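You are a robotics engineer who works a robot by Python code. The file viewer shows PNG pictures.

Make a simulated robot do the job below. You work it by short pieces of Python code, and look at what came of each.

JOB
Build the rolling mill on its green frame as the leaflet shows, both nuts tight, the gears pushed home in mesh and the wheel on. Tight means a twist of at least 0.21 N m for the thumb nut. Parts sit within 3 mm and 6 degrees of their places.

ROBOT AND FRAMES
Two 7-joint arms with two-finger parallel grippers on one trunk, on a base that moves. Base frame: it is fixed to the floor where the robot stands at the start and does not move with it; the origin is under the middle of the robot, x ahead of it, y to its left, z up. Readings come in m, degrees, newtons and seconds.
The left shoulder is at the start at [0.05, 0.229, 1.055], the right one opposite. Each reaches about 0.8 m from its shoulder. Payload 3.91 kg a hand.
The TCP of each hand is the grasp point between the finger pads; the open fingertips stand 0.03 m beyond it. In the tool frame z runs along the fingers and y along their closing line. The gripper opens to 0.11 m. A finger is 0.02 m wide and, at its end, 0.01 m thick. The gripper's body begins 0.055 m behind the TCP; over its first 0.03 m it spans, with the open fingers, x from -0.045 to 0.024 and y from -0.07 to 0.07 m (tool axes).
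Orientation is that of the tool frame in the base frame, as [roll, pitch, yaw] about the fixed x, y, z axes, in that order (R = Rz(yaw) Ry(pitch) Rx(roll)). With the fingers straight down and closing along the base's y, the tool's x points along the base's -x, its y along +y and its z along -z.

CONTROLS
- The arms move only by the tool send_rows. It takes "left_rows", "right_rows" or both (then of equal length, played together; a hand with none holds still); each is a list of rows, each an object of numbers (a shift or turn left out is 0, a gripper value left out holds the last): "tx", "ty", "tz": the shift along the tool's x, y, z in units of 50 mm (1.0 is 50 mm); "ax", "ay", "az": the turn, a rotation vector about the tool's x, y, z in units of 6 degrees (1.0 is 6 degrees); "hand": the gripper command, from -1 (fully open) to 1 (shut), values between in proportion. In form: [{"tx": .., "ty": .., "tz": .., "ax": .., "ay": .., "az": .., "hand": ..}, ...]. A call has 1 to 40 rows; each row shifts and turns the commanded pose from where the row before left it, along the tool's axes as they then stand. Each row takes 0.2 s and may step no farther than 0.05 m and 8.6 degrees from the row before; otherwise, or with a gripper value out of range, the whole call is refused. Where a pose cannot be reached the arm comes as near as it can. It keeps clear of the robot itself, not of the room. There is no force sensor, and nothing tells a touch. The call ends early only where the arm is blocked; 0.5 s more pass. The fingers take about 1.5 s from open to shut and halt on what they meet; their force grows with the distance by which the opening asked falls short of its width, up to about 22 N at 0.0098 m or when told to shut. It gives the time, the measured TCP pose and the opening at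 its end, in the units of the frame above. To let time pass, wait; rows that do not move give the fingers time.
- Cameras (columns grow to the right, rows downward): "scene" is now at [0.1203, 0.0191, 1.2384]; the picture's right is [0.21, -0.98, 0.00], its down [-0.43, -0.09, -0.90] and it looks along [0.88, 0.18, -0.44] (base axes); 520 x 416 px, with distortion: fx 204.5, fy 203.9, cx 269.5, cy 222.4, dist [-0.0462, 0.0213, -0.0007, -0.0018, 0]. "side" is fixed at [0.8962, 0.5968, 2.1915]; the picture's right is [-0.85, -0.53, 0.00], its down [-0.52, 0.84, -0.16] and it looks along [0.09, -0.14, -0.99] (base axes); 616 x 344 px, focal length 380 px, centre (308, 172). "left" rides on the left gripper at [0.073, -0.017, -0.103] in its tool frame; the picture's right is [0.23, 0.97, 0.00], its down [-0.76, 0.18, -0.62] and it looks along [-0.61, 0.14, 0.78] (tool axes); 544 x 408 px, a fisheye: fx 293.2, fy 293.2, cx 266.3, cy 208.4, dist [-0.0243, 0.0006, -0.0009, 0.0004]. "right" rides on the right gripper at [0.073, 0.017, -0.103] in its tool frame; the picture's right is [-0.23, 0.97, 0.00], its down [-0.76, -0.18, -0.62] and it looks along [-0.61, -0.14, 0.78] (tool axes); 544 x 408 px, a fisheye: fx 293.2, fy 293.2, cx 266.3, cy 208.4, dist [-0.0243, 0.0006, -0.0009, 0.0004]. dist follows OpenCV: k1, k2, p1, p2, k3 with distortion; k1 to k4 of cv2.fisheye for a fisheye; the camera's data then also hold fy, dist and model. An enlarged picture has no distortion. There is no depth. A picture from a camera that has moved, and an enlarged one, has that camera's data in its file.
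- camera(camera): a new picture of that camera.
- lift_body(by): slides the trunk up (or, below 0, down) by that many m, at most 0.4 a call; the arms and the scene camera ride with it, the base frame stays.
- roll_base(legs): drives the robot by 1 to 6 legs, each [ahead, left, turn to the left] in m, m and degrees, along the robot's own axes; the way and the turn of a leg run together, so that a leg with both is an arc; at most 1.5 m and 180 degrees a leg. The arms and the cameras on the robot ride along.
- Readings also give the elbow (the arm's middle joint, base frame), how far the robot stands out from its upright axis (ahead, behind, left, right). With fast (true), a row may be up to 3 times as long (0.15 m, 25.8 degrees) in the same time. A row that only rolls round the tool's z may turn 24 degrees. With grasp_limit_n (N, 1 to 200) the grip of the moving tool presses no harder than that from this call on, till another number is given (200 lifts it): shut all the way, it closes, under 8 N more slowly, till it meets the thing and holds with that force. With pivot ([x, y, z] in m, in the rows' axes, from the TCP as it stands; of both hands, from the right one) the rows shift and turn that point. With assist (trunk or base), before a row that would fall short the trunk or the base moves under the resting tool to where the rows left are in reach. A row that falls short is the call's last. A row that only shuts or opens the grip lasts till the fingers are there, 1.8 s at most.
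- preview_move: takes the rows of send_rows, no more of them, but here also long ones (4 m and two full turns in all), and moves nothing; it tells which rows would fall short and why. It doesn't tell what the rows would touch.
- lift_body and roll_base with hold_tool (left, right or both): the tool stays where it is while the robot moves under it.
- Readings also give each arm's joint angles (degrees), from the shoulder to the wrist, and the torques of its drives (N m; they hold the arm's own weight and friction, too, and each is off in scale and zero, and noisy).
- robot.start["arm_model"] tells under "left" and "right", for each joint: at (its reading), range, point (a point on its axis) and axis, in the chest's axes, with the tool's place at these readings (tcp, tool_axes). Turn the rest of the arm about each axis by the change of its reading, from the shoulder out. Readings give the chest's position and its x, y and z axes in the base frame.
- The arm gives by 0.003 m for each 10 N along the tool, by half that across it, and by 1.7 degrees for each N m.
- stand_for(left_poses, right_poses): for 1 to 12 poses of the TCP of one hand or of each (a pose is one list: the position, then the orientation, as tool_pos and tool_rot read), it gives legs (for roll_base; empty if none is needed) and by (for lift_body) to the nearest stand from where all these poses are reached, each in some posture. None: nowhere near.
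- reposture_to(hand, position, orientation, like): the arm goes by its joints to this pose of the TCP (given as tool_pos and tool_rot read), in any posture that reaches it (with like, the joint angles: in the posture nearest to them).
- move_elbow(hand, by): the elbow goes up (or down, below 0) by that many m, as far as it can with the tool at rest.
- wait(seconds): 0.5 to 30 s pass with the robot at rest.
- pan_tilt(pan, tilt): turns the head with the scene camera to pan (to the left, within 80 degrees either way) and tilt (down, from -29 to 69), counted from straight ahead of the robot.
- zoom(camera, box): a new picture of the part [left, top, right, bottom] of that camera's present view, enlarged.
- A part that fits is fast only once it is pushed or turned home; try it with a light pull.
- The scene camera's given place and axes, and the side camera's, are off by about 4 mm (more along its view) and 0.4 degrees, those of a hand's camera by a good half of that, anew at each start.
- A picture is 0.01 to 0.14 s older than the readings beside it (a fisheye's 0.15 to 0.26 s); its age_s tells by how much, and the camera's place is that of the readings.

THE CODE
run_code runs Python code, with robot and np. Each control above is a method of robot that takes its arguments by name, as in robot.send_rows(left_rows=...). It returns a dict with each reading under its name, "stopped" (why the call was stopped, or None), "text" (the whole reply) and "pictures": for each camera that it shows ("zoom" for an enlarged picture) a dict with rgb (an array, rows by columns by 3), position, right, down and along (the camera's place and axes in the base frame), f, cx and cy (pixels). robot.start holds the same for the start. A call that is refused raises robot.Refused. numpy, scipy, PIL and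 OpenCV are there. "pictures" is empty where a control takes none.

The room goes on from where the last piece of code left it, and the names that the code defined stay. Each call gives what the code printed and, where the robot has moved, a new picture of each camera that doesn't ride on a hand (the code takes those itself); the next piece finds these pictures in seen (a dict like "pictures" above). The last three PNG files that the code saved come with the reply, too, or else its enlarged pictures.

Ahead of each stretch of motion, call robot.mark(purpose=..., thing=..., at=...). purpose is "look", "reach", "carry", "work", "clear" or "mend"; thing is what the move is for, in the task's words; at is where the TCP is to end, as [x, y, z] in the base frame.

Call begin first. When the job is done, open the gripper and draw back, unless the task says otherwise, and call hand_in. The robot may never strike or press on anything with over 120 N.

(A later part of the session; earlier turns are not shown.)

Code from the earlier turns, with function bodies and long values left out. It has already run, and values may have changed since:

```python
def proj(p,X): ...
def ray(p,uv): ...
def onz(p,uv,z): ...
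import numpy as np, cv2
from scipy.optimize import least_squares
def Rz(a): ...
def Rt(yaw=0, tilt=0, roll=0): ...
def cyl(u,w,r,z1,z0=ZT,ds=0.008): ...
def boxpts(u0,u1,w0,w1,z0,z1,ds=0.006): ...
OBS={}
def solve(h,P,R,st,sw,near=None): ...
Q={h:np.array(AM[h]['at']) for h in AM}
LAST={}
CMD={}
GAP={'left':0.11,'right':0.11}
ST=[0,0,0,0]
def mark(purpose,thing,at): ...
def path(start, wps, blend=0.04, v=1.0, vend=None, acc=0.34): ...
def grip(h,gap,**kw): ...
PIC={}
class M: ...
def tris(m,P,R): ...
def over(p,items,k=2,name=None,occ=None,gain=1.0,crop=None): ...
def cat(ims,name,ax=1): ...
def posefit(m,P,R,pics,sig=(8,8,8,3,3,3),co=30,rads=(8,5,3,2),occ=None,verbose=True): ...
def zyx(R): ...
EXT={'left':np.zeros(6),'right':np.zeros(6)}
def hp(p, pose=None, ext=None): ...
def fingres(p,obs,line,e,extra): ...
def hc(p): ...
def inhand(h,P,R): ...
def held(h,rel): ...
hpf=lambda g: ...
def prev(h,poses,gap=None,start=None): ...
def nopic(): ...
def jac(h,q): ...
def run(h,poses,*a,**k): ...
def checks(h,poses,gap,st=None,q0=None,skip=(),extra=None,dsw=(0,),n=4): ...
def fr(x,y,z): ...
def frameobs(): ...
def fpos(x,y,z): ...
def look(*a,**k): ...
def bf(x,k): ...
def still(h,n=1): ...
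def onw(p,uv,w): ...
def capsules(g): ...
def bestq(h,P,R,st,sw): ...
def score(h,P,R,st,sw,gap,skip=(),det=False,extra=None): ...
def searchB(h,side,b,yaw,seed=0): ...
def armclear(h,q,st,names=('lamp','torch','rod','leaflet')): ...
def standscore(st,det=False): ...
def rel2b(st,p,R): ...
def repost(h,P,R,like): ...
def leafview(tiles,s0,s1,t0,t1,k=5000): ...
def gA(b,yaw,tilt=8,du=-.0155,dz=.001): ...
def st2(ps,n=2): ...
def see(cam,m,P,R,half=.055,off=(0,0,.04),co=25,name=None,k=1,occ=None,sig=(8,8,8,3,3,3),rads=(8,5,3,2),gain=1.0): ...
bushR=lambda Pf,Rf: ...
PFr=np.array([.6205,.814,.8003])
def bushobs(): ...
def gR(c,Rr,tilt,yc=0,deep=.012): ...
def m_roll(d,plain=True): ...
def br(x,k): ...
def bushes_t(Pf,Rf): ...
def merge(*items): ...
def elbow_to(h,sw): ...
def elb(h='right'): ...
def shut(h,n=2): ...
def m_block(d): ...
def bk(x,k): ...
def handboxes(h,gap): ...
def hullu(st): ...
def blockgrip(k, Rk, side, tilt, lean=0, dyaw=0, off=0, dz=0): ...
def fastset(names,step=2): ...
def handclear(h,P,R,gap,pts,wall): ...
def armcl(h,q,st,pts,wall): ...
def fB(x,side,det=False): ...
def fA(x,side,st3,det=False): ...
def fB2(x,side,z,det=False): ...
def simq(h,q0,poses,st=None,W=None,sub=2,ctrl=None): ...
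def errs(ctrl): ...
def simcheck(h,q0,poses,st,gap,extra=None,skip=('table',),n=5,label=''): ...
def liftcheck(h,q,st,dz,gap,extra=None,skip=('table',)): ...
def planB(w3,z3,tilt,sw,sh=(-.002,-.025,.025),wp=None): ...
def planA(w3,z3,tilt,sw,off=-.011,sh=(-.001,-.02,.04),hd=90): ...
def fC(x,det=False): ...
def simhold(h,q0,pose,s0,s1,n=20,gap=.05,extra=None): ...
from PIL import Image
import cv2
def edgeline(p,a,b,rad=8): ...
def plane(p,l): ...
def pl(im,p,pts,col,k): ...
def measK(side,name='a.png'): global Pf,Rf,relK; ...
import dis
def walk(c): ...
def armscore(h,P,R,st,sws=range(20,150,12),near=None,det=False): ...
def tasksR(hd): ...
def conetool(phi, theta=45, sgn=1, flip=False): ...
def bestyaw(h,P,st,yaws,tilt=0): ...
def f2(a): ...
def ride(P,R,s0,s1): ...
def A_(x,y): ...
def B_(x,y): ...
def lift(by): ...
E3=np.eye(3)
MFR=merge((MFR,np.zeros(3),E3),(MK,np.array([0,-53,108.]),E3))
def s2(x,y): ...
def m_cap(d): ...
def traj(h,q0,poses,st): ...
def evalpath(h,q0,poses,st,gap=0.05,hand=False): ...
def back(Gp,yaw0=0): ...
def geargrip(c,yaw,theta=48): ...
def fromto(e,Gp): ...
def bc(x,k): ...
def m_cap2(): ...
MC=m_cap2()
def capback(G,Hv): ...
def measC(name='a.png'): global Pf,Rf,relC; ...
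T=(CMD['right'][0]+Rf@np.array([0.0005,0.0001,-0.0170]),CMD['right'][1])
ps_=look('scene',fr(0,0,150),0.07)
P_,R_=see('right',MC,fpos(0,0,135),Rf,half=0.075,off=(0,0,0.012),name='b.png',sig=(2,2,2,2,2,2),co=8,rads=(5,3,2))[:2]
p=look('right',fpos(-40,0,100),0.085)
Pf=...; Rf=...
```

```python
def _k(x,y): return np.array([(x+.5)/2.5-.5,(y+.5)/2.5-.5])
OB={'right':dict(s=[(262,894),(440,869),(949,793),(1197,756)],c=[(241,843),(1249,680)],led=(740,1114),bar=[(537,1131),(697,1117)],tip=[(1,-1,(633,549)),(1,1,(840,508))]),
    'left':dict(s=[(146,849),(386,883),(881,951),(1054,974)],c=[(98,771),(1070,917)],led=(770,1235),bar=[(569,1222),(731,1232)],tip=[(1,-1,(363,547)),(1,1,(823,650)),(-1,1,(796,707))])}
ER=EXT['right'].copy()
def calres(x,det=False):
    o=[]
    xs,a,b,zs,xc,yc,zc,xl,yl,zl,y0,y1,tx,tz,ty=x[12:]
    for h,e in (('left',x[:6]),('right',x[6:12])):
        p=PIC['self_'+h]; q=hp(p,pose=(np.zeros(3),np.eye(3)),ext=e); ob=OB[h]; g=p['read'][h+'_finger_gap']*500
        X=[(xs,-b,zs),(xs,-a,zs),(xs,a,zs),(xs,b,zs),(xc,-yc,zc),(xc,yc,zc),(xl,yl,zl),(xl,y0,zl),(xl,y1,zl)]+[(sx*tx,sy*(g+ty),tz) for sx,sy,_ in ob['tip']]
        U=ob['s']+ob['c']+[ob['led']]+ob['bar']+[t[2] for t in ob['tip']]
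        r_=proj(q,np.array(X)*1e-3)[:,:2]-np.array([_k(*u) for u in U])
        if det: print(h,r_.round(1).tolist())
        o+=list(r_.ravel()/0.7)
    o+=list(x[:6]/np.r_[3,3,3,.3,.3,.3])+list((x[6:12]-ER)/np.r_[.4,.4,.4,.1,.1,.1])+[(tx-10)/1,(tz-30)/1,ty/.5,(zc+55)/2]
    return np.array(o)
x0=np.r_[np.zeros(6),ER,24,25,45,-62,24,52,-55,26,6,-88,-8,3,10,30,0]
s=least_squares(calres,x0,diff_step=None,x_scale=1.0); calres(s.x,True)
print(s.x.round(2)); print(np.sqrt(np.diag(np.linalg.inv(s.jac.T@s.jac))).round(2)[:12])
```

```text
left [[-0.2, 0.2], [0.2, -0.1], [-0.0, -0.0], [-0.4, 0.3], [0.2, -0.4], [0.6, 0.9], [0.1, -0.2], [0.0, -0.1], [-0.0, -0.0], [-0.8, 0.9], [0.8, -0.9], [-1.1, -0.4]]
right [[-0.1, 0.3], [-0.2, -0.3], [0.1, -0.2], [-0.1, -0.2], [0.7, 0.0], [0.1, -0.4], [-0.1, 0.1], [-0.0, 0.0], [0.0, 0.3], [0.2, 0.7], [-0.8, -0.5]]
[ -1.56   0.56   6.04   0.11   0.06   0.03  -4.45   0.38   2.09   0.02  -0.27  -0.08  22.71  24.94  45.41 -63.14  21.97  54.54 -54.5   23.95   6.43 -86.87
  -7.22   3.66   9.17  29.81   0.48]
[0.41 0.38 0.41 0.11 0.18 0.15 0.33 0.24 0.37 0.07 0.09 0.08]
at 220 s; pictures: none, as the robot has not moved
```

```python
EXT['left']=s.x[:6].copy()
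MFC=merge((MFR,np.zeros(3),E3),(MC,np.array([0.1,-0.6,135.1]),E3))
OBS['cap']=np.vstack([boxpts(0.585,0.657,0.749,0.879,0.935,0.947),cyl(0.621,0.814,0.015,0.976,0.947,ds=0.005)])
nA=np.array([0.627,0.113,0.799])
GN=(nA+np.array([0,0,0.032]),Rt(135,0)); HN=(GN[0]+np.array([0,0,0.06]),GN[1])
up=(CMD['right'][0]+np.array([0,0,0.06]),Rt(5,0))
wps=[up,(np.array([0.77,0.69,1.08]),Rt(35,0)),(np.array([0.85,0.50,1.09]),Rt(70,0)),(np.array([0.79,0.25,1.09]),Rt(110,0)),(GN[0]+np.array([0.02,0.03,0.18]),Rt(132,0)),HN]
psA=path(CMD['right'],wps,blend=0.08)
q=checks('right',psA,0.046,skip=('table',),n=8)
q=checks('right',path(HN,[GN]),0.046,q0=q,skip=('table',),n=8)
SR=(fr(26.5,-53,163.8+32+20),Rt(250,0))
wb=[(GN[0]+np.array([0.01,0.02,0.15]),Rt(137,0)),(np.array([0.79,0.25,1.09]),Rt(155,0)),(np.array([0.85,0.50,1.09]),Rt(190,0)),(np.array([0.76,0.69,1.08]),Rt(228,0)),(SR[0]+np.array([0,0,0.025]),SR[1]),SR]
q=checks('right',path(GN,wb,blend=0.08),0.027,q0=q,skip=('table',),n=8)
q=checks('right',[(SR[0]-np.array([0,0,0.036]),Rt(250-20*i,0)) for i in range(16)],0.04,q0=q,skip=('table',),n=8)
```

```text
rows 25 sw [106 105 102  99  96 101 121 121] margin 15 err 0.0000 qend [  84   87 -123   81   97  -52 -143]
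   dsw 0 f-@0/cap 7, f-@0/frame 21, f+@0/blockL 26, f-@0/blockR 27, f+@0/rollsin 40, f+@24/rod 40, f+@24/pegblock 41, f+@0/bushes 44
  rows 4 sw [123 128 133 134 134] margin 21 err 0.0000 qend [  74   79 -125   72  106  -41 -147]
   dsw 0 f+@3/rod 8, f+u@2/pegblock 33, body@3/stone3 102, cam@3/spool 103
  rows 25 sw [132 104  96  98  99  99  99  99] margin 20 err 0.0000 qend [  90    5 -103  103   87  -77 -151]
   dsw 0 f+@0/rod 18, f-@24/cap 23, f+@24/frame 24, f+u@0/pegblock 40, f-@24/blockR 52, fore@24/lamp 54, f-@24/rollsin 66, f-@24/bushes 70
  rows 16 sw [99 97 95 92 89 86 82 77 75] margin 21 err 0.0000 qend [ 69   7 -89 101  69 -92 144]
   dsw 0 fore@15/lamp -30, f+@9/cap 3, f+@11/frame 16, f+@9/blockR 16, f+@9/rollsin 30, f+@9/bushes 34, f+@13/blockL 62
at 220 s; pictures: none, as the robot has not moved
```

```python
Ps=SR[0]-np.array([0,0,0.036])
def cyc(h,q,P,y0,span,n,st):
    k=int(np.ceil(span/22))
    for c in range(n):
        f=[(P,Rt(y0-span*(i+1)/k,0)) for i in range(k)]; b=[(P,Rt(y0-span+span*(i+1)/k,0)) for i in range(k)]
        q1,t1,_=evalpath(h,q,f,st); q,t2,_=evalpath(h,q1,b,st)
        print('   ',t1,np.round(q1),'|',t2,np.round(q))
for sw in (112,122,132):
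    q=solve('right',Ps,Rt(250,0),ST,sw,near=(100,5,-115,103,87,-70,-150)); print(sw,np.round(q)); cyc('right',q,Ps,250,300,3,ST)
for P in (fr(-26.5,53,180),Ps):
  for y in (0,):
    q=solve('left',P,Rt(y,0),ST,70,near=Q['left']); print('left',np.round(q))
    y0=y+q[6]+150
    q=solve('left',P,Rt(y0,0),ST,70,near=np.r_[q[:6],-150]); print(y0,np.round(q)); cyc('left',q,P,y0,300,3,ST)
```

```text
112 [  96.    0. -116.  101.   92.  -64. -151.]
    m21 c59 e0 sw117 [ 100.   -1. -119.  101.   95.  -59.  149.] | m21 c56 e0 sw111 [  96.    1. -115.  101.   91.  -64. -151.]
    m22 c56 e0 sw114 [  98.   -0. -117.  101.   93.  -62.  149.] | m21 c55 e0 sw110 [  95.    1. -115.  101.   91.  -65. -151.]
    m22 c55 e0 sw112 [  97.    0. -116.  101.   92.  -63.  149.] | m21 c54 e0 sw110 [  95.    1. -115.  101.   90.  -65. -151.]
122 [ 103.   -3. -122.  101.   98.  -56. -151.]
    m9 c82 e0 sw142 [ 116.  -13. -134.  101.  116.  -40.  142.] | m12 c62 e0 sw113 [  97.   -0. -117.  101.   93.  -62. -151.]
    m19 c63 e0 sw123 [ 104.   -4. -123.  101.   99.  -55.  148.] | m19 c58 e0 sw111 [  96.    0. -116.  101.   91.  -64. -151.]
    m21 c58 e0 sw117 [ 100.   -1. -119.  101.   95.  -60.  149.] | m21 c56 e0 sw110 [  96.    1. -115.  101.   91.  -64. -151.]
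132 [ 109.   -8. -128.  101.  106.  -48. -153.]
    m0 c101 e0 sw159 [ 124.  -22. -142.  101.  136.  -30.  129.] | m4 c66 e0 sw115 [  98.   -1. -118.  101.   94.  -61. -151.]
    m17 c67 e0 sw127 [ 107.   -6. -126.  101.  102.  -51.  148.] | m18 c59 e0 sw112 [  97.    0. -116.  101.   92.  -63. -151.]
    m21 c60 e0 sw118 [ 101.   -2. -120.  101.   96.  -58.  149.] | m21 c56 e0 sw111 [  96.    1. -115.  101.   91.  -64. -151.]
left [ 46.  49. -70. 136.  61. -99.  79.]
228.55707553994858 [ 46.  49. -70. 136.  61. -99. -53.]
    m0 c102 e154 sw178 [ 150.  -23. -143.  144. -154.    3.  -55.] | m0 c106 e97 sw91 [  77.   51. -103.  136. -112.   80.  136.]
    m8 c106 e0 sw113 [ 103.   42. -130.  136. -107.   61. -157.] | m8 c106 e0 sw89 [  74.   51.  -99.  136. -113.   83.  135.]
    m8 c106 e0 sw111 [ 101.   43. -128.  136. -107.   63. -158.] | m8 c106 e0 sw88 [  72.   51.  -97.  136. -113.   84.  135.]
left [ 60.  27. -81. 117.  64. -97.  86.]
235.67439574900237 [ 60.  27. -81. 117.  64. -97. -39.]
    m0 c106 e174 sw-176 [ 170.  -15. -137.  143. -163.  -20.  -36.] | m0 c106 e168 sw122 [ 106.   16. -128.  117.   90.  -53.  -28.]
    m0 c104 e150 sw141 [ 118.    4. -140.  117.  -80.   37. -150.] | m0 c106 e0 sw150 [ 122.   -1. -145.  117.  -72.   30.  146.]
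    m4 c106 e0 sw121 [ 105.   16. -127.  117.  -91.   54. -148.] | m20 c106 e0 sw112 [  98.   20. -120.  117.  -95.   62.  151.]
at 220 s; pictures: none, as the robot has not moved
```

```python
print(prev('right',psA))
mark('reach','thumb nut',GN[0])
run('right',st2(psA),gap=0.044)
PIC['nutA0']=look('right',nA+np.array([0,0,0.008]),0.03); PIC['nutAw']=look('right',nA+np.array([0,-0.02,0.008]),0.11); nopic()
cat([cv2.resize(PIC['nutA0']['rgb'],None,fx=1.6,fy=1.6,interpolation=cv2.INTER_CUBIC),cv2.resize(PIC['nutAw']['rgb'],None,fx=1.6,fy=1.6,interpolation=cv2.INTER_CUBIC)],'a.png')
```

```text
every row is in reach
t 226.2 stand [0.3096 0.7034 1.2819 0.5   ]
right P [0.6281 0.1118 0.8897] yaw,tilt,roll [134.9   0.2  -0. ] gap 0.0433 q [  77.2   86.3 -116.6   79.7   97.6  -51.3 -143.5] sw 122 | meas-cmd mm [ 1.1 -1.2 -1.3] deg [ 0.14  0.14 -0.1 ]
   torq [6.37, 2.79, 6.15, -1.28, -0.03, -0.04, 0.02]
at 226 s; pictures: scene, side, z.png, a.png
```

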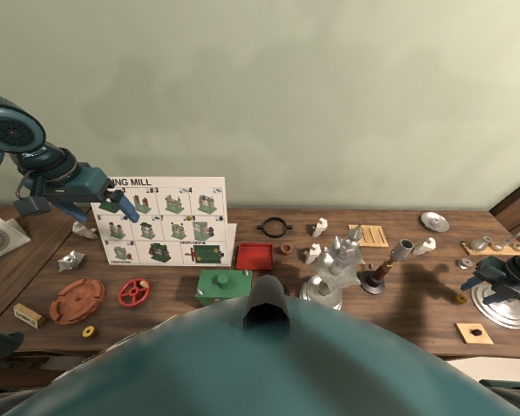

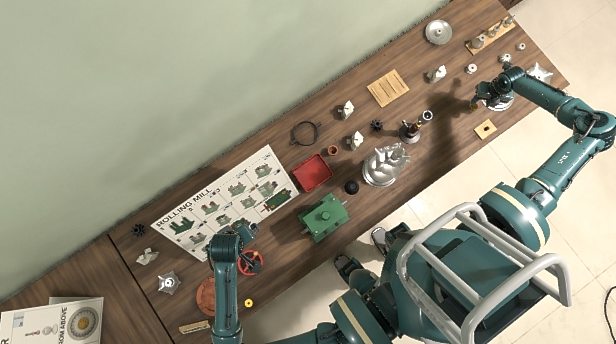

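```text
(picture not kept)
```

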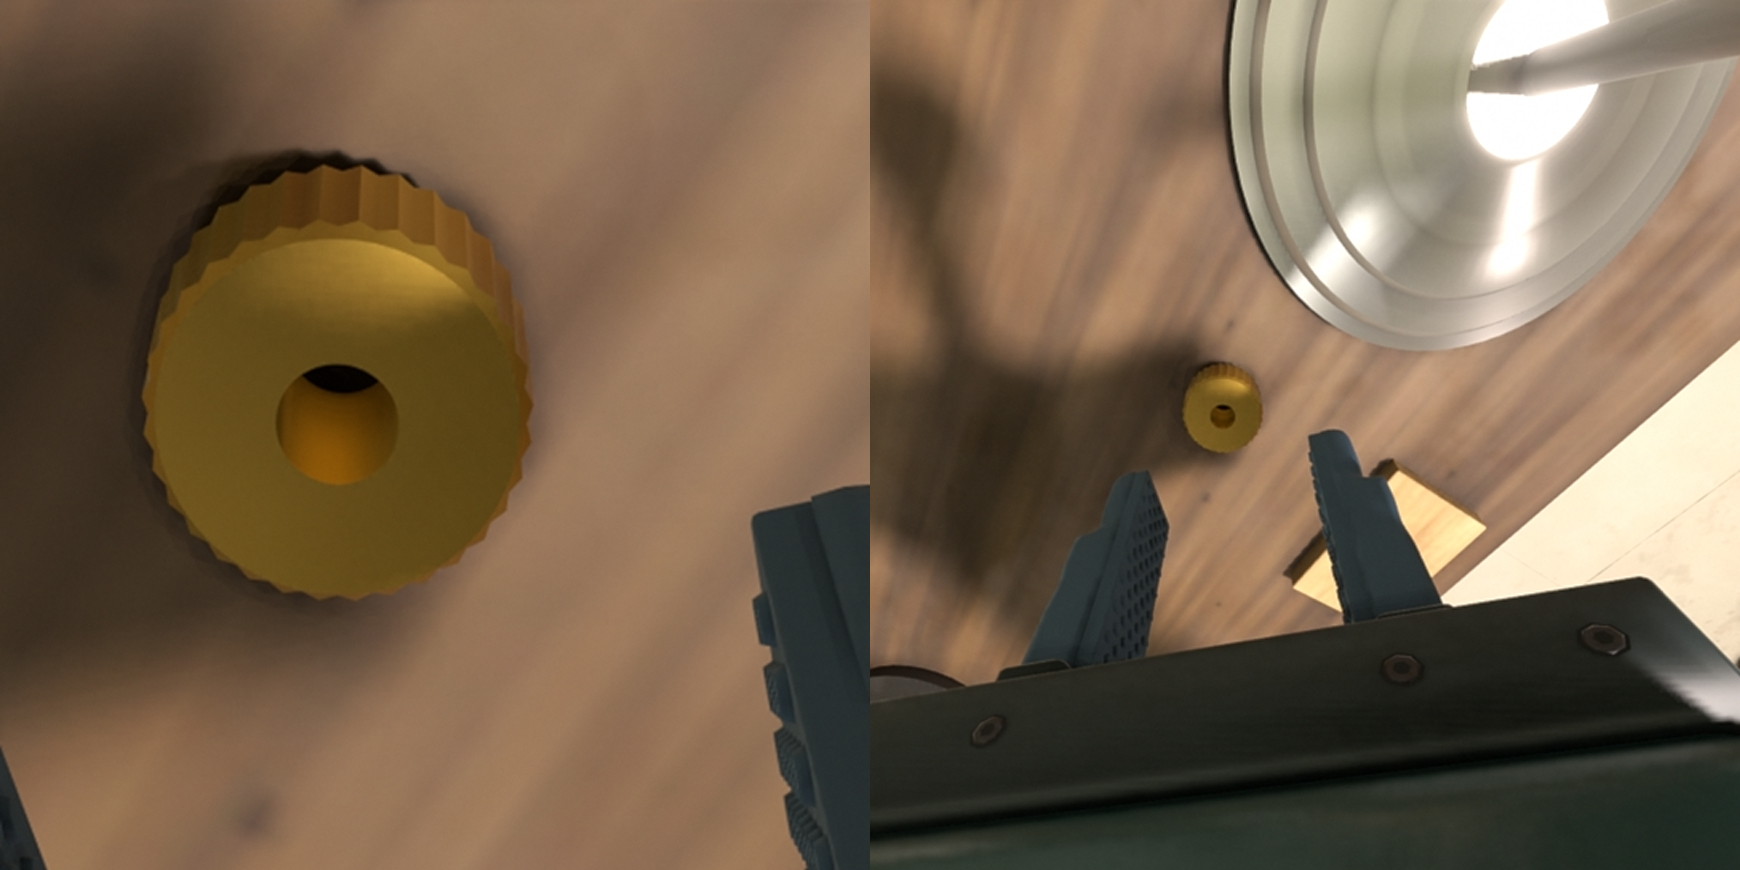

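```python
p=hc(PIC['nutA0'])
def k16(x,y): return np.array([(x+.5)/1.6-.5,(y+.5)/1.6-.5])
zt=0.7985
def circ(p,pts,z):
    X=np.array([onz(p,k16(*a),z)[:2] for a in pts]); A=np.c_[2*X,np.ones(len(X))]; c=np.linalg.lstsq(A,(X**2).sum(1),rcond=None)[0]
    return c[:2].round(4),round(np.sqrt(c[2]+c[0]**2+c[1]**2)*1000,2)
bore=[(337,364),(398,424),(337,486),(276,426)]; top=[(340,239),(520,420),(337,591),(156,420)]
for H in (0.012,0.014,0.016,0.018):
    print(H,circ(p,bore,zt+H),circ(p,top,zt+H),'bottom-edge dist',np.linalg.norm(onz(p,k16(340,392),zt)[:2]-circ(p,bore,zt+H)[0])*1000)
for H in (0.012,0.014,0.016):
    X=onz(p,k16(359,223),zt+H); d=ray(p,k16(361,166)); t=((X-p['position'])[:2]@d[:2])/(d[:2]@d[:2]); print(H,X,(p['position']+t*d))
pw=hc(PIC['nutAw'])
for a in [(1300,295),(1425,350),(1560,315),(1228,100)]: print(onz(pw,k16(a[0]-870,a[1]),zt))
```

```text
0.012 (array([0.6306, 0.1157]), np.float64(4.58)) (array([0.6307, 0.1155]), np.float64(13.41)) bottom-edge dist 1.9773052435921812
0.014 (array([0.631, 0.115]), np.float64(4.53)) (array([0.6311, 0.1148]), np.float64(13.26)) bottom-edge dist 2.7830894767593013
0.016 (array([0.6314, 0.1143]), np.float64(4.48)) (array([0.6314, 0.1141]), np.float64(13.11)) bottom-edge dist 3.5890720311745743
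0.018 (array([0.6317, 0.1136]), np.float64(4.43)) (array([0.6318, 0.1134]), np.float64(12.96)) bottom-edge dist 4.347955417150069
0.012 [0.6368 0.1023 0.8105] [0.6369 0.1023 0.7972]
0.014 [0.6371 0.1017 0.8125] [0.6372 0.1018 0.7993]
0.016 [0.6374 0.1012 0.8145] [0.6375 0.1012 0.8015]
[0.6279 0.0704 0.7985]
[0.5801 0.0611 0.7985]
[0.5491 0.0285 0.7985]
[0.673  0.0421 0.7985]
at 226 s; pictures: none, as the robot has not moved
```

```python
def m_nut(d):
    rt,rb,H=d
    m=M(); m.cyl((0,0),13.2,4,H-1.2,ends=(0,0),sil=False); m.ring((0,0),rt,H,n=48); m.ring((0,0),rb,H,n=24)
    return m
dN=np.array([12.96,4.43,18]); MN=m_nut(dN)
nA=np.array([0.6317,0.1135,0.7985])
GN=(nA+np.array([0,0,0.035]),Rt(135,0))
run('right',st2(path(CMD['right'],[(GN[0]+np.array([0,0,0.025]),GN[1]),GN],v=0.5,blend=0.015)))
PIC['nutA1']=look('right',nA+np.array([0,0,0.012]),0.03); nopic()
p1=hc(PIC['nutA1']); p0=hc(PIC['nutA0'])
P_,R_=posefit(MN,nA,E3,[p1],sig=(3,3,3,.05,.05,.01),co=25,rads=(10,6,4,3,2))[:2]; print(P_,inhand('right',P_,R_)[0])
over(p1,[(MN,P_,R_)],k=2,name='a.png',gain=1.3);
```

```text
t 227.5 stand [0.3095 0.7033 1.2819 0.5   ]
right P [0.6329 0.1129 0.8307] yaw,tilt,roll [134.9   0.3  -0. ] gap 0.0433 q [  67.7   77.3 -118.3   69.9  106.4  -41.9 -148. ] sw 132 | meas-cmd mm [ 1.2 -0.6 -2.8] deg [ 0.21  0.21 -0.1 ]
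   torq [7.23, 5.09, 4.71, -1.86, -0.04, 0.09, 0.04]
fit [ 0.39 -0.53  1.04 -0.   -0.01 -0.  ] 
 sd [0.08 0.12 0.23 0.05 0.05 0.01] ['n116 med0.34']
[0.6307 0.1124 0.7998] [0.0001 0.0014 0.0337]
at 228 s; pictures: scene, side, z.png, a.png
```

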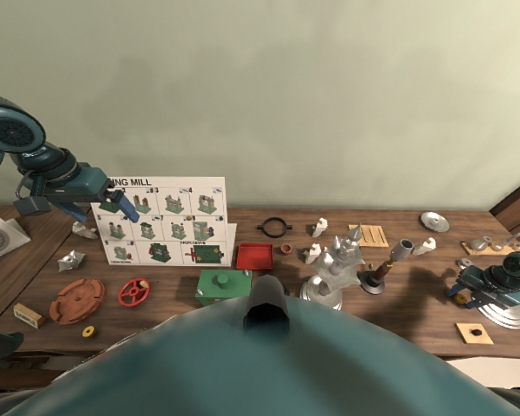

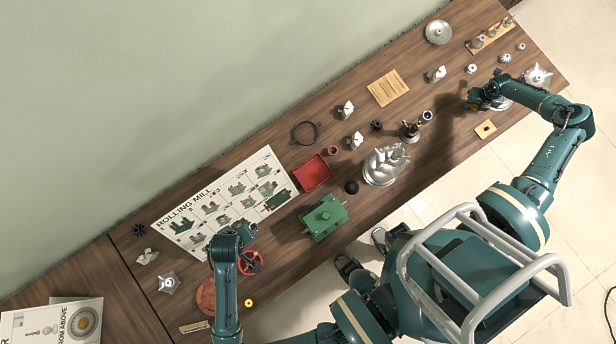

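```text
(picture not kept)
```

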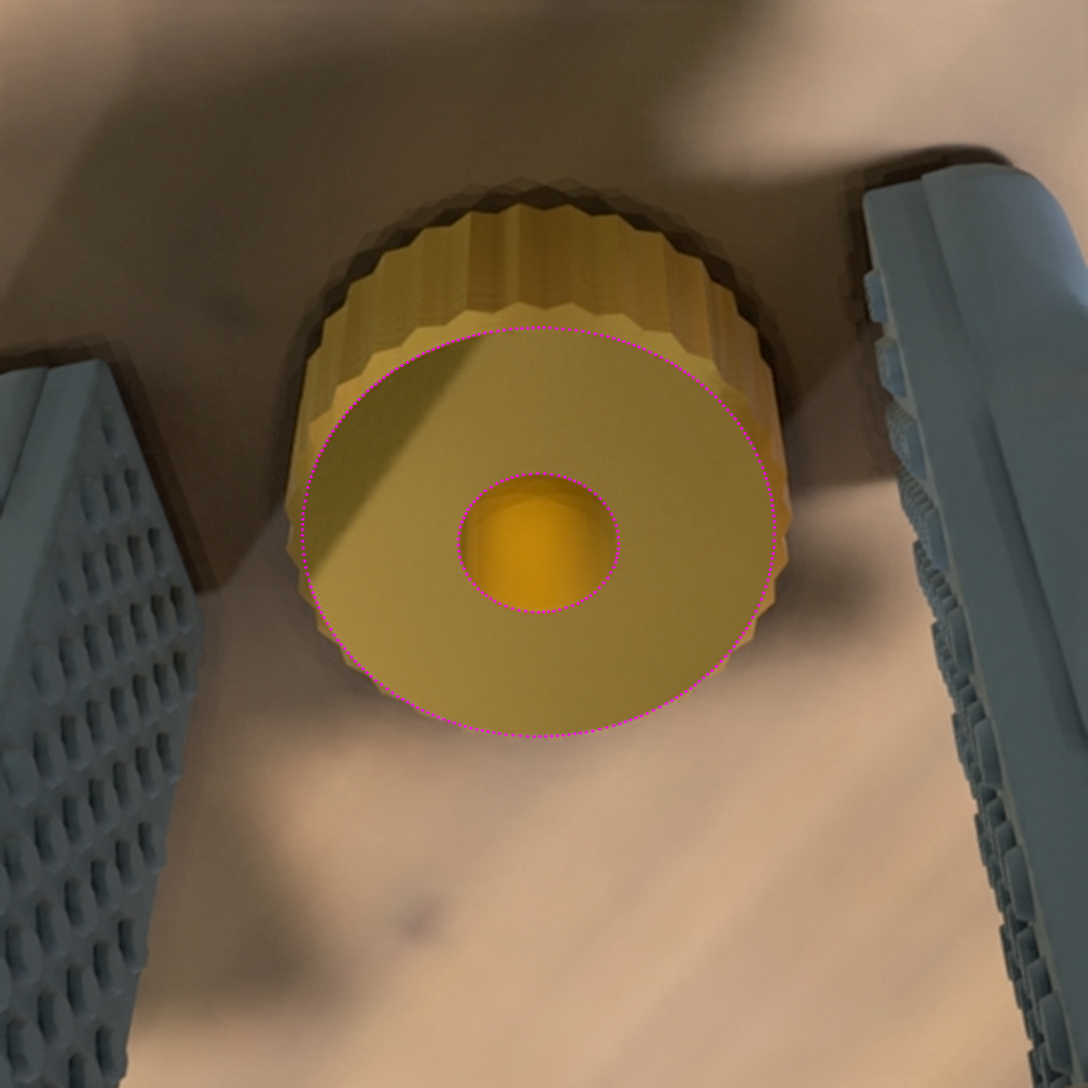

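```python
shut('right')
PIC['nutA2']=look('right',P_+np.array([0,0,0.012]),0.026); nopic()
p2=hc(PIC['nutA2'])
P_,R_=posefit(MN,P_,E3,[p2],sig=(3,3,3,.05,.05,.01),co=35,rads=(10,6,4,3,2))[:2]; relN=inhand('right',P_,R_); print(P_,relN[0])
over(p2,[(MN,P_,R_)],k=2,name='a.png',gain=1.3);
```

```text
right P [0.6329 0.1129 0.8308] yaw,tilt,roll [134.9   0.3  -0. ] gap 0.0269 q [  67.7   77.3 -118.3   69.9  106.4  -41.9 -148. ] sw 132 | meas-cmd mm [ 1.2 -0.6 -2.7] deg [ 0.21  0.21 -0.1 ]
   torq [7.21, 5.26, 4.8, -1.87, 0.07, 0.03, 0.01]
fit [ 0.02  0.02 -0.02 -0.01 -0.   -0.  ] 
 sd [0.06 0.1  0.18 0.05 0.05 0.01] ['n133 med0.32']
[0.6318 0.1138 0.8002] [-0.0001 -0.0003  0.0333]
at 229 s; pictures: scene, side, z.png, a.png
```

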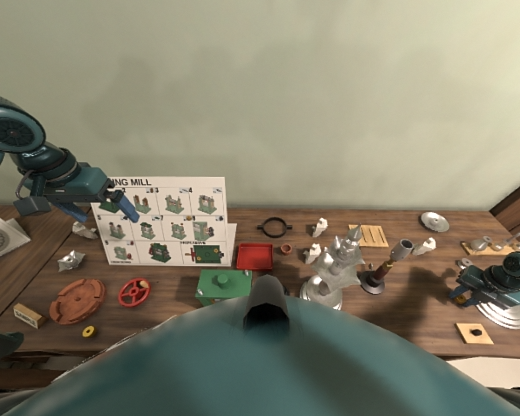

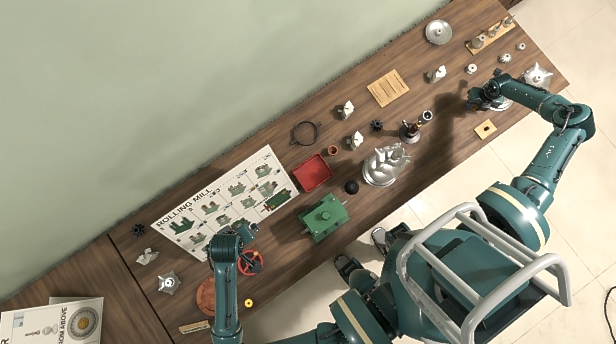

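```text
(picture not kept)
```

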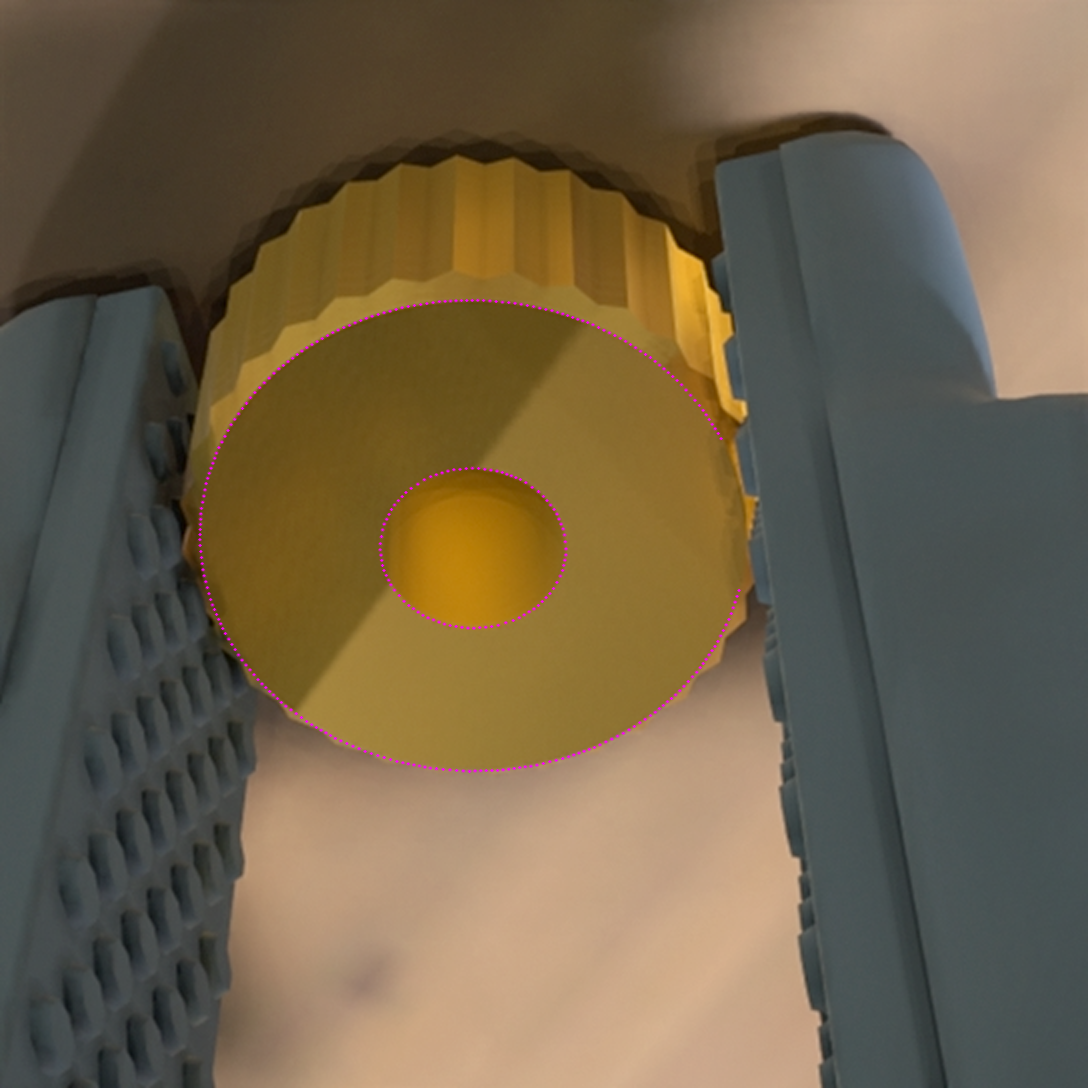

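```python
GN=CMD['right']
SR=(fr(26.5,-53,163.8+33.3+24)+np.array([0.0015,0.001,0]),Rt(246,0))
wb=[(GN[0]+np.array([0.012,0.02,0.15]),Rt(137,0)),(np.array([0.79,0.25,1.09]),Rt(155,0)),(np.array([0.85,0.50,1.09]),Rt(190,0)),(np.array([0.76,0.69,1.08]),Rt(226,0)),(SR[0]+np.array([0.005,-0.005,0.025]),SR[1]),SR]
ps=path(GN,wb,blend=0.08)
q=checks('right',ps,0.027,skip=('table',),n=8)
msg=prev('right',ps); print(msg); assert 'every row' in msg
mark('carry','thumb nut',SR[0]-np.array([0,0,0.024]))
run('right',ps)
elbow_to('right',115); elb()
print(LAST["right joints allow a turn about the tool's z of"] if isinstance(LAST,dict) else None)
P_,R_=held('right',relN)
PIC['studR0']=look('right',fr(15,-35,150),0.07); nopic(); over(hc(PIC['studR0']),[(MFC,PFr+np.array([0.0015,0.001,-0.001]),Rz(-0.5)),(MN,P_,R_)],k=2,name='a.png');
```

```text
rows 24 sw [131 104  94  95  96  96  95] margin 22 err 0.0000 qend [  88    6 -101  103   85  -80 -148]
   dsw 0 f+@0/rod 20, f-@23/cap 25, f-@23/frame 29, f+u@0/pegblock 45, fore@23/lamp 50, f-@23/blockR 57, f-@23/rollsin 71, f-@23/bushes 75
every row is in reach
t 234.0 stand [0.3088 0.7026 1.2865 0.5   ]
right P [0.6483 0.7598 1.0201] yaw,tilt,roll [-113.7   -0.2   -0.1] gap 0.0269 q [  87.7    5.8 -101.5  102.8   85.1  -78.9 -147.9] sw 96 | meas-cmd mm [-0.1 -2.1 -1.3] deg [0.22 0.01 0.3 ]
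   torq [14.51, -0.86, 8.27, 0.18, 0.12, -0.07, 0.04]
right P [0.6482 0.76   1.0202] yaw,tilt,roll [-113.7   -0.1   -0.1] gap 0.0269 q [ 101.6    1.6 -113.7  103.    96.8  -64.8 -148.2] sw 114 | meas-cmd mm [-0.2 -2.  -1.2] deg [0.13 0.05 0.3 ]
   torq [13.47, 1.35, 7.64, -1.79, -0.07, -0.05, -0.01]
  arm fore/lamp 94, flange/cap 142, flange/frame 147
Traceback (most recent call last):
  File "code174", line 11, in <module>
    print(LAST["right joints allow a turn about the tool's z of"] if isinstance(LAST,dict) else None)
          ~~~~^^^^^^^^^^^^^^^^^^^^^^^^^^^^^^^^^^^^^^^^^^^^^^^^^^^
KeyError: "right joints allow a turn about the tool's z of"
at 235 s; pictures: scene, side
```

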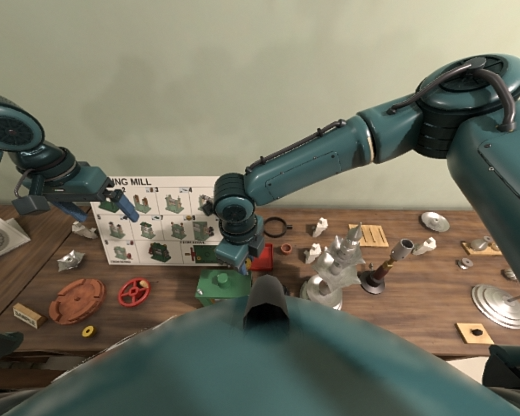

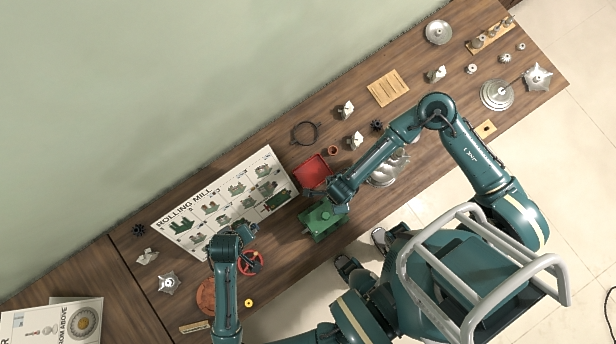

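```python
Pf,Rf=PFr+np.array([0.0015,0.001,-0.001]),Rz(-0.5)
def measN(h,sx,name='a.png',inh=True,nutz=None,co=10):
    global Pf,Rf,relN
    S=np.array([26.5*sx,-53*sx])
    if inh: P_,R_=held(h,relN)
    else: P_,R_=fpos(S[0],S[1],nutz),Rf
    pn=look(h,P_+np.array([0,0,0.012]),0.026)
    P_,R_=posefit(MN,P_,R_,[hc(pn)],sig=(2,2,3,.05,.05,.01),co=co,rads=(8,5,3,2),verbose=False)[:2]
    if inh: relN=inhand(h,P_,R_)
    pw=look(h,fpos(S[0]*.3,S[1]*.3,140),0.085); pz=look(h,fpos(S[0],S[1],152),0.04); nopic()
    Pf,Rf=posefit(MFC,Pf,Rf,[hc(pw),hc(pz)],sig=(3,3,3,.4,.4,.6),co=co,rads=(10,6,4,3,2),occ=tris(MN,P_,R_))[:2]
    n=Rf.T@(P_-Pf)*1000; t=Rf.T@(CMD[h][0]-Pf)*1000
    print('frame',Pf,zyx(Rf),' nut-stud',(n-np.r_[S,0]).round(2),' tcp-stud',(t-np.r_[S,0]).round(2),'tool tilt',(Rf.T@CMD[h][1][:,2]*57.3).round(2)[:2],'in hand',(inhand(h,P_,R_)[0]*1000).round(2))
    a=over(hc(pw),[(MFC,Pf,Rf),(MN,P_,R_)],k=1,gain=1.2);b=over(hc(pz),[(MFC,Pf,Rf),(MN,P_,R_)],k=1,gain=1.2)
    sc=look('scene',fpos(S[0],S[1],165),0.03); nopic()
    cat([np.array(a),np.array(b),sc['rgb']],name)
    return P_,R_
measN('right',1);
```

```text
fit [ 2.86  0.51  3.38  0.13 -0.64 -0.18] 
 sd [0.08 0.08 0.15 0.04 0.03 0.05] ['n421 med0.46', 'n187 med0.38']
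frame [0.6235 0.817  0.8024] [-0.68 -0.63  0.13]  nut-stud [  0.94  -1.17 185.96]  tcp-stud [  1.46  -1.25 218.87] tool tilt [-0.63 -0.13] in hand [ 0.08 -0.2  32.91]
at 235 s; pictures: z.png, a.png
```

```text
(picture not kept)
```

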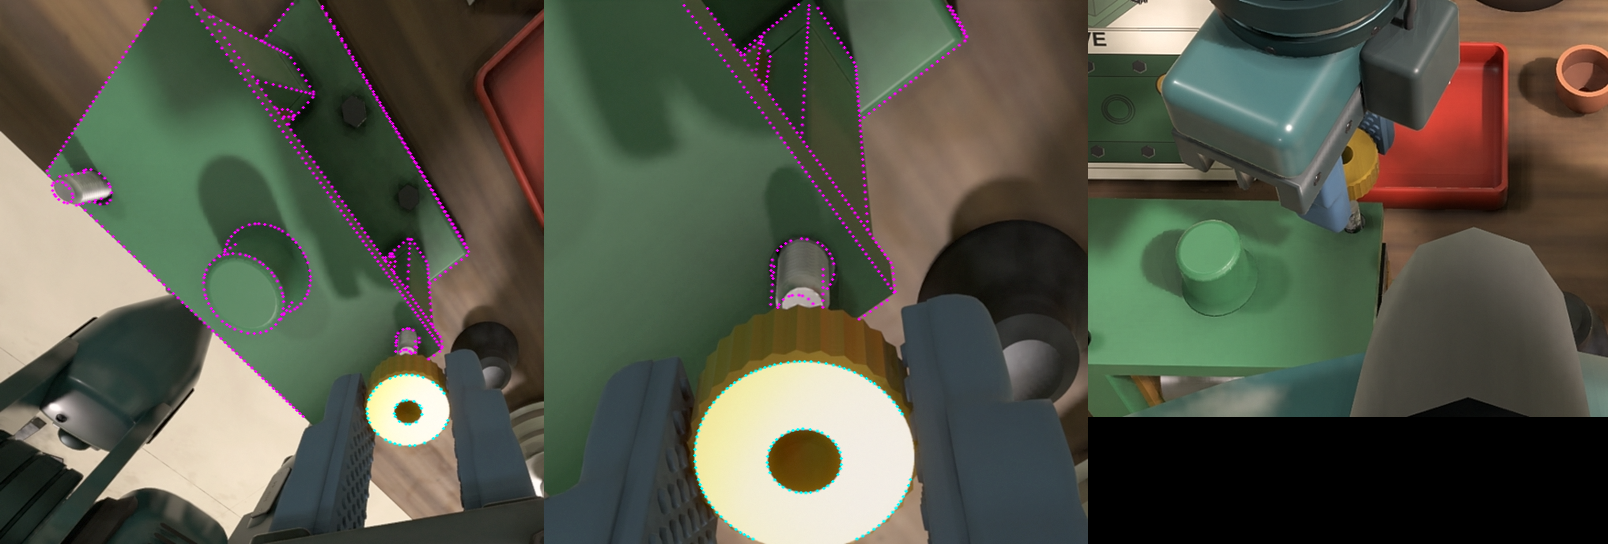

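```python
P_,R_=held('right',relN)
T=(CMD['right'][0]+fpos(26.5,-53,166.5)-P_,CMD['right'][1])
run('right',st2(path(CMD['right'],[T],v=0.2)))
measN('right',1,co=6);
```

```text
t 236.0 stand [0.3097 0.7023 1.2807 0.5   ]
right P [0.6487 0.7613 1.0019] yaw,tilt,roll [-113.7   -0.2   -0.1] gap 0.0269 q [ 100.2    0.4 -115.9  102.1   95.3  -62.7 -147.6] sw 115 | meas-cmd mm [ 1.  -1.9 -0. ] deg [0.22 0.01 0.3 ]
   torq [14.58, 1.18, 7.37, -0.97, 0.1, -0.02, 0.01]
fit [-0.42  0.15 -1.24 -0.04 -0.11  0.01] 
 sd [0.09 0.09 0.15 0.05 0.04 0.05] ['n418 med0.34', 'n201 med0.62']
frame [0.6242 0.8169 0.8008] [-0.67 -0.75  0.1 ]  nut-stud [ -0.34   0.04 168.02]  tcp-stud [  0.25  -0.04 200.9 ] tool tilt [-0.75 -0.1 ] in hand [ 0.07 -0.21 32.88]
at 236 s; pictures: scene, side, z.png, a.png
```

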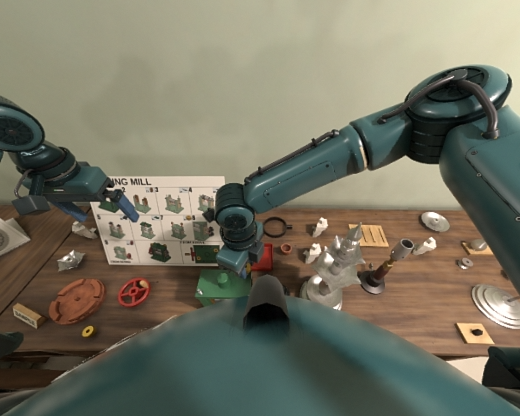

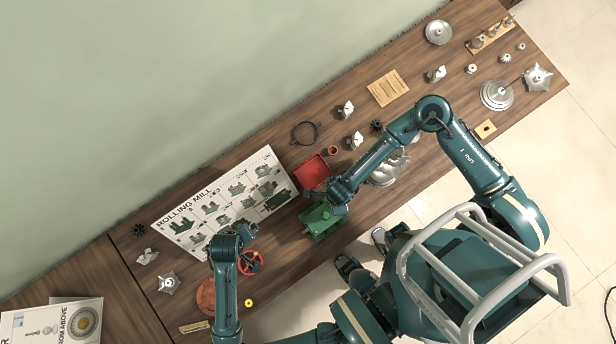

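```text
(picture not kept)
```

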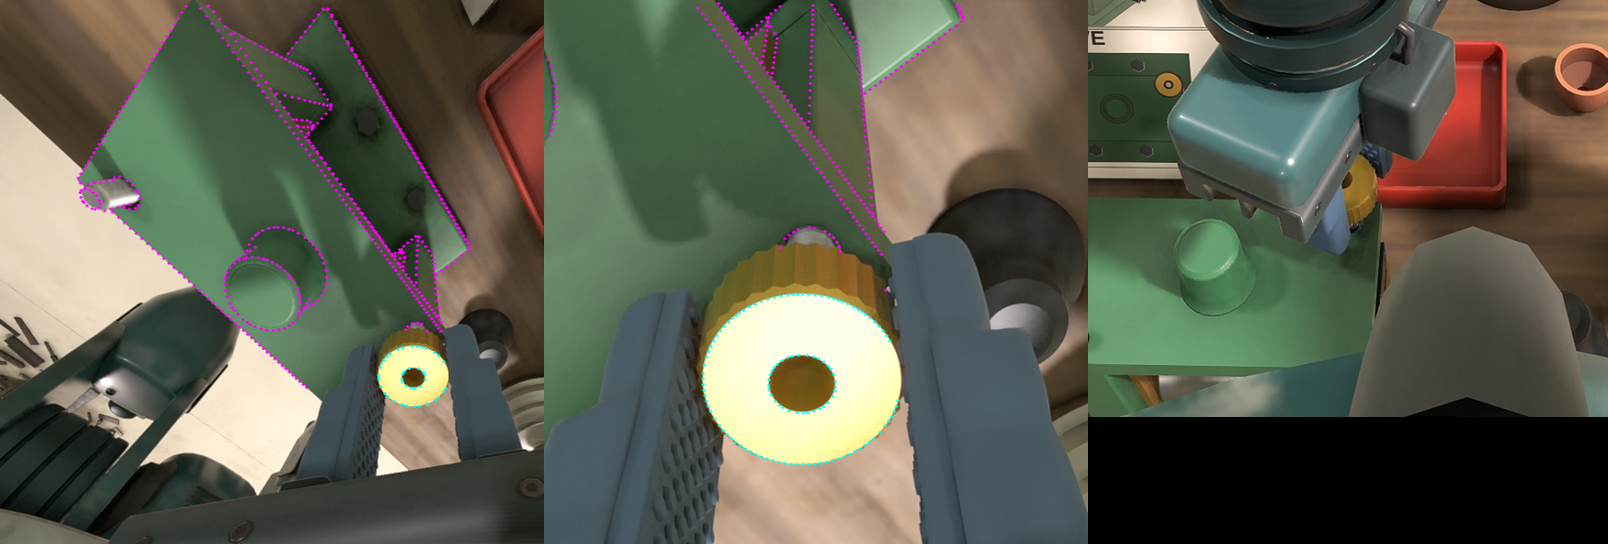

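```python
T=(CMD['right'][0]+np.array([0.0002,0,-0.0085]),CMD['right'][1])
run('right',st2(path(CMD['right'],[T],v=0.06)))
measN('right',1,co=10);
```

```text
t 237.3 stand [0.3097 0.7022 1.2806 0.5   ]
right P [0.6486 0.7617 0.9929] yaw,tilt,roll [-113.7   -0.1    0. ] gap 0.0269 q [  99.1    0.  -116.6  101.4   94.4  -62.2 -147.5] sw 115 | meas-cmd mm [ 0.7 -1.5 -0.5] deg [ 0.09 -0.04  0.3 ]
   torq [13.41, 0.75, 7.6, -0.98, 0.1, 0.23, 0.01]
fit [-0.23  0.45 -0.88  0.06  0.07  0.03] 
 sd [0.09 0.09 0.17 0.05 0.04 0.05] ['n414 med0.39', 'n159 med0.48']
frame [0.6234 0.8166 0.8006] [-0.64 -0.67  0.16]  nut-stud [  0.25   0.41 159.73]  tcp-stud [  0.81   0.37 192.68] tool tilt [-0.67 -0.16] in hand [ 0.05 -0.22 32.95]
at 237 s; pictures: scene, side, z.png, a.png
```

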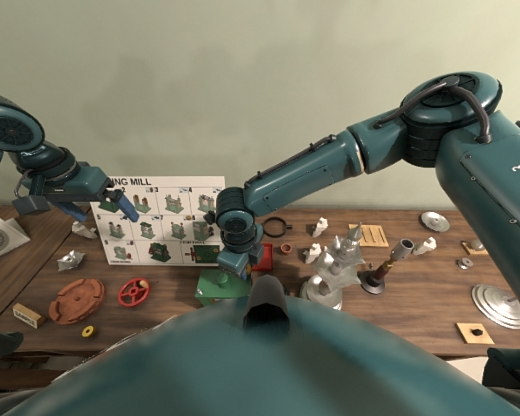

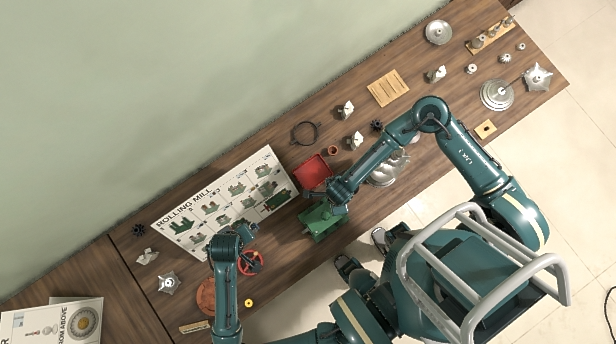

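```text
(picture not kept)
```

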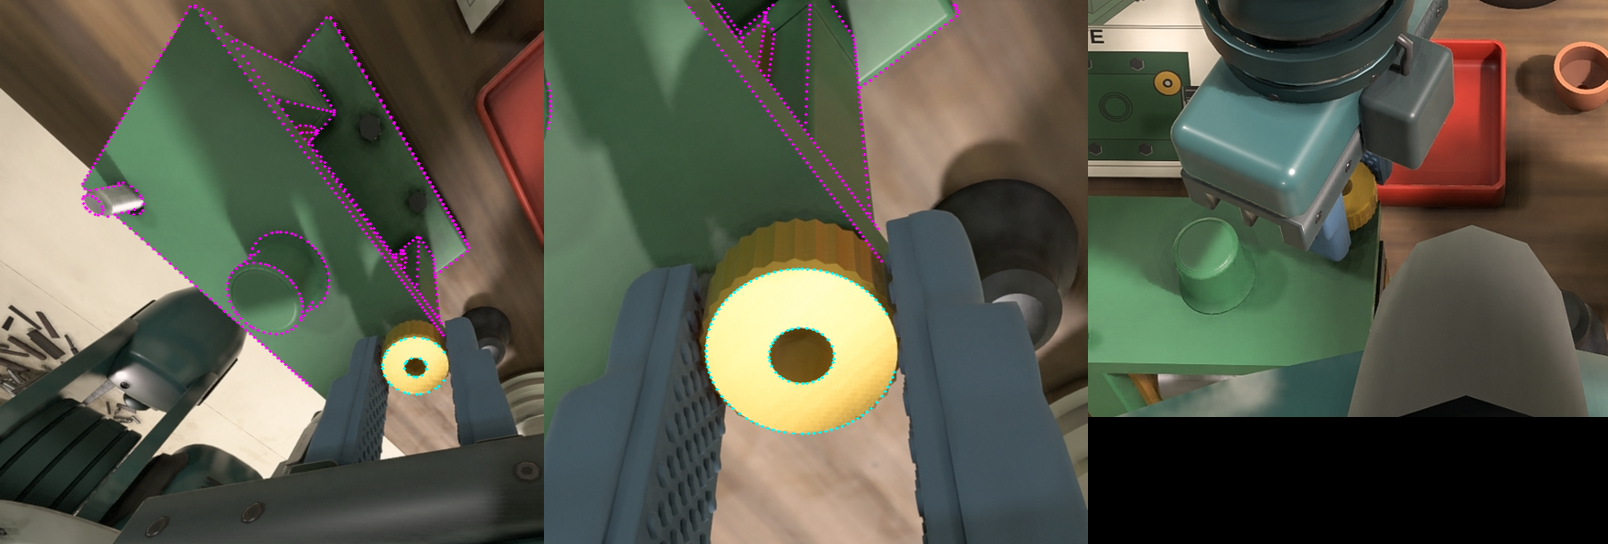

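```python
T=(CMD['right'][0]+np.array([-0.0002,-0.0003,-0.0045]),CMD['right'][1])
run('right',st2(path(CMD['right'],[T],v=0.05)))
measN('right',1,co=10);
```

```text
t 238.6 stand [0.3099 0.7022 1.2807 0.5   ]
right P [0.6478 0.7609 0.9888] yaw,tilt,roll [-113.7   -0.2    0.2] gap 0.0269 q [  98.7   -0.2 -117.   101.3   93.7  -61.9 -147.2] sw 115 | meas-cmd mm [ 0.1 -2.  -0.1] deg [ 0.1  -0.26  0.3 ]
   torq [12.93, 0.19, 7.28, -0.08, 0.62, 0.32, 0.0]
fit [-0.14 -0.02 -0.43 -0.06  0.09 -0.02] 
 sd [0.1  0.09 0.16 0.05 0.04 0.06] ['n406 med0.42', 'n160 med0.41']
frame [0.623  0.8163 0.8005] [-0.66 -0.58  0.09]  nut-stud [  0.17   0.29 155.29]  tcp-stud [  0.67   0.22 188.24] tool tilt [-0.58 -0.09] in hand [ 0.05 -0.21 32.95]
at 239 s; pictures: scene, side, z.png, a.png
```

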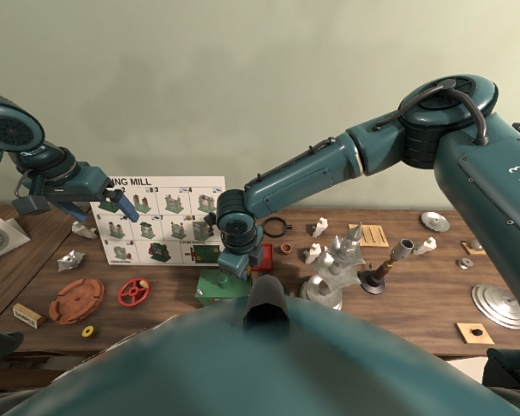

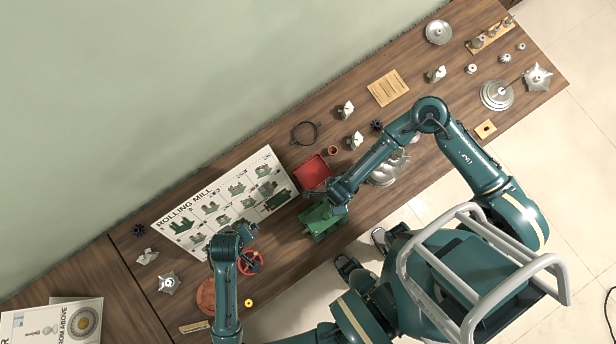

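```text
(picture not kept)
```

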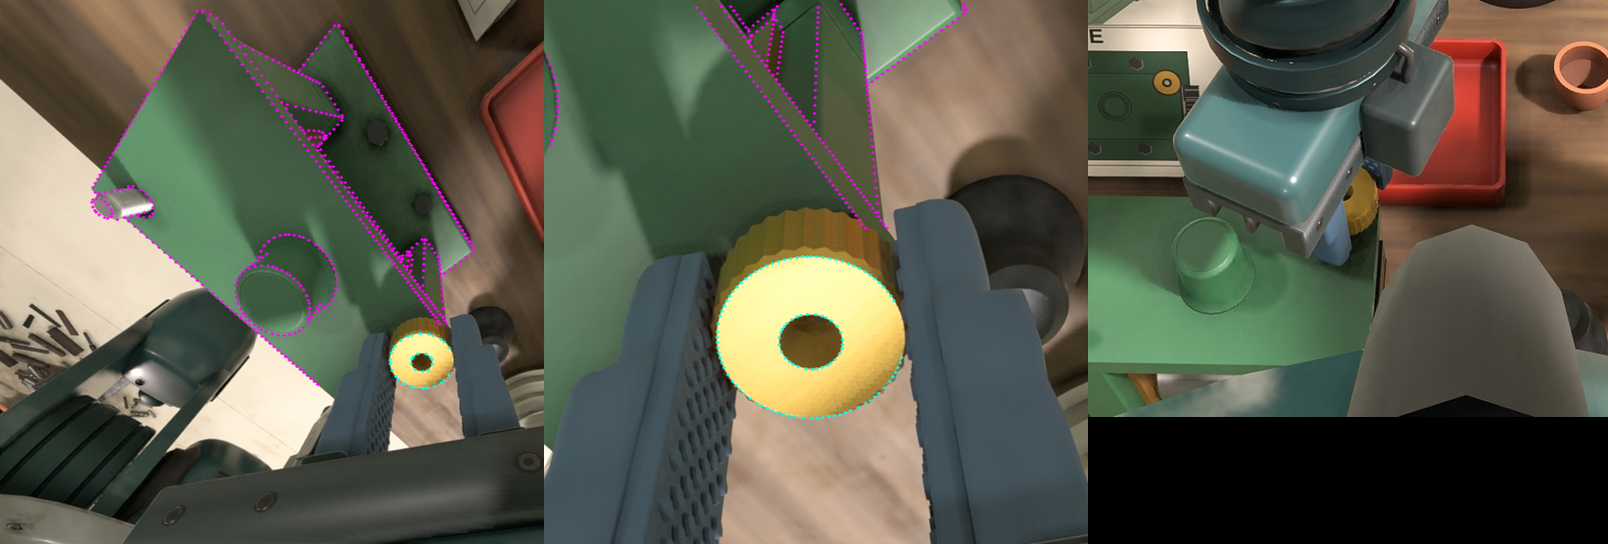

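```python
T=(CMD['right'][0]+np.array([-0.0001,-0.0002,-0.0045]),CMD['right'][1])
run('right',st2(path(CMD['right'],[T],v=0.05)))
measN('right',1,co=10);
```

```text
t 239.9 stand [0.31   0.7023 1.2807 0.5   ]
right P [0.649  0.7615 0.9858] yaw,tilt,roll [-113.8   -0.2    0.3] gap 0.0269 q [  98.4   -0.3 -117.3  101.1   93.2  -61.7 -147. ] sw 115 | meas-cmd mm [ 1.4 -1.2  1.4] deg [ 0.06 -0.36  0.2 ]
   torq [11.18, -1.08, 6.67, 0.59, 1.25, 0.33, -0.01]
fit [-0.78  0.61 -1.8   0.05  0.1   0.01] 
 sd [0.11 0.09 0.16 0.05 0.04 0.06] ['n403 med0.48', 'n139 med0.41']
frame [0.622  0.8165 0.7991] [-0.65 -0.48  0.14]  nut-stud [  0.92   0.08 152.24]  tcp-stud [  1.25  -0.07 185.28] tool tilt [-0.48 -0.14] in hand [ 0.19 -0.14 33.04]
at 240 s; pictures: scene, side, z.png, a.png
```

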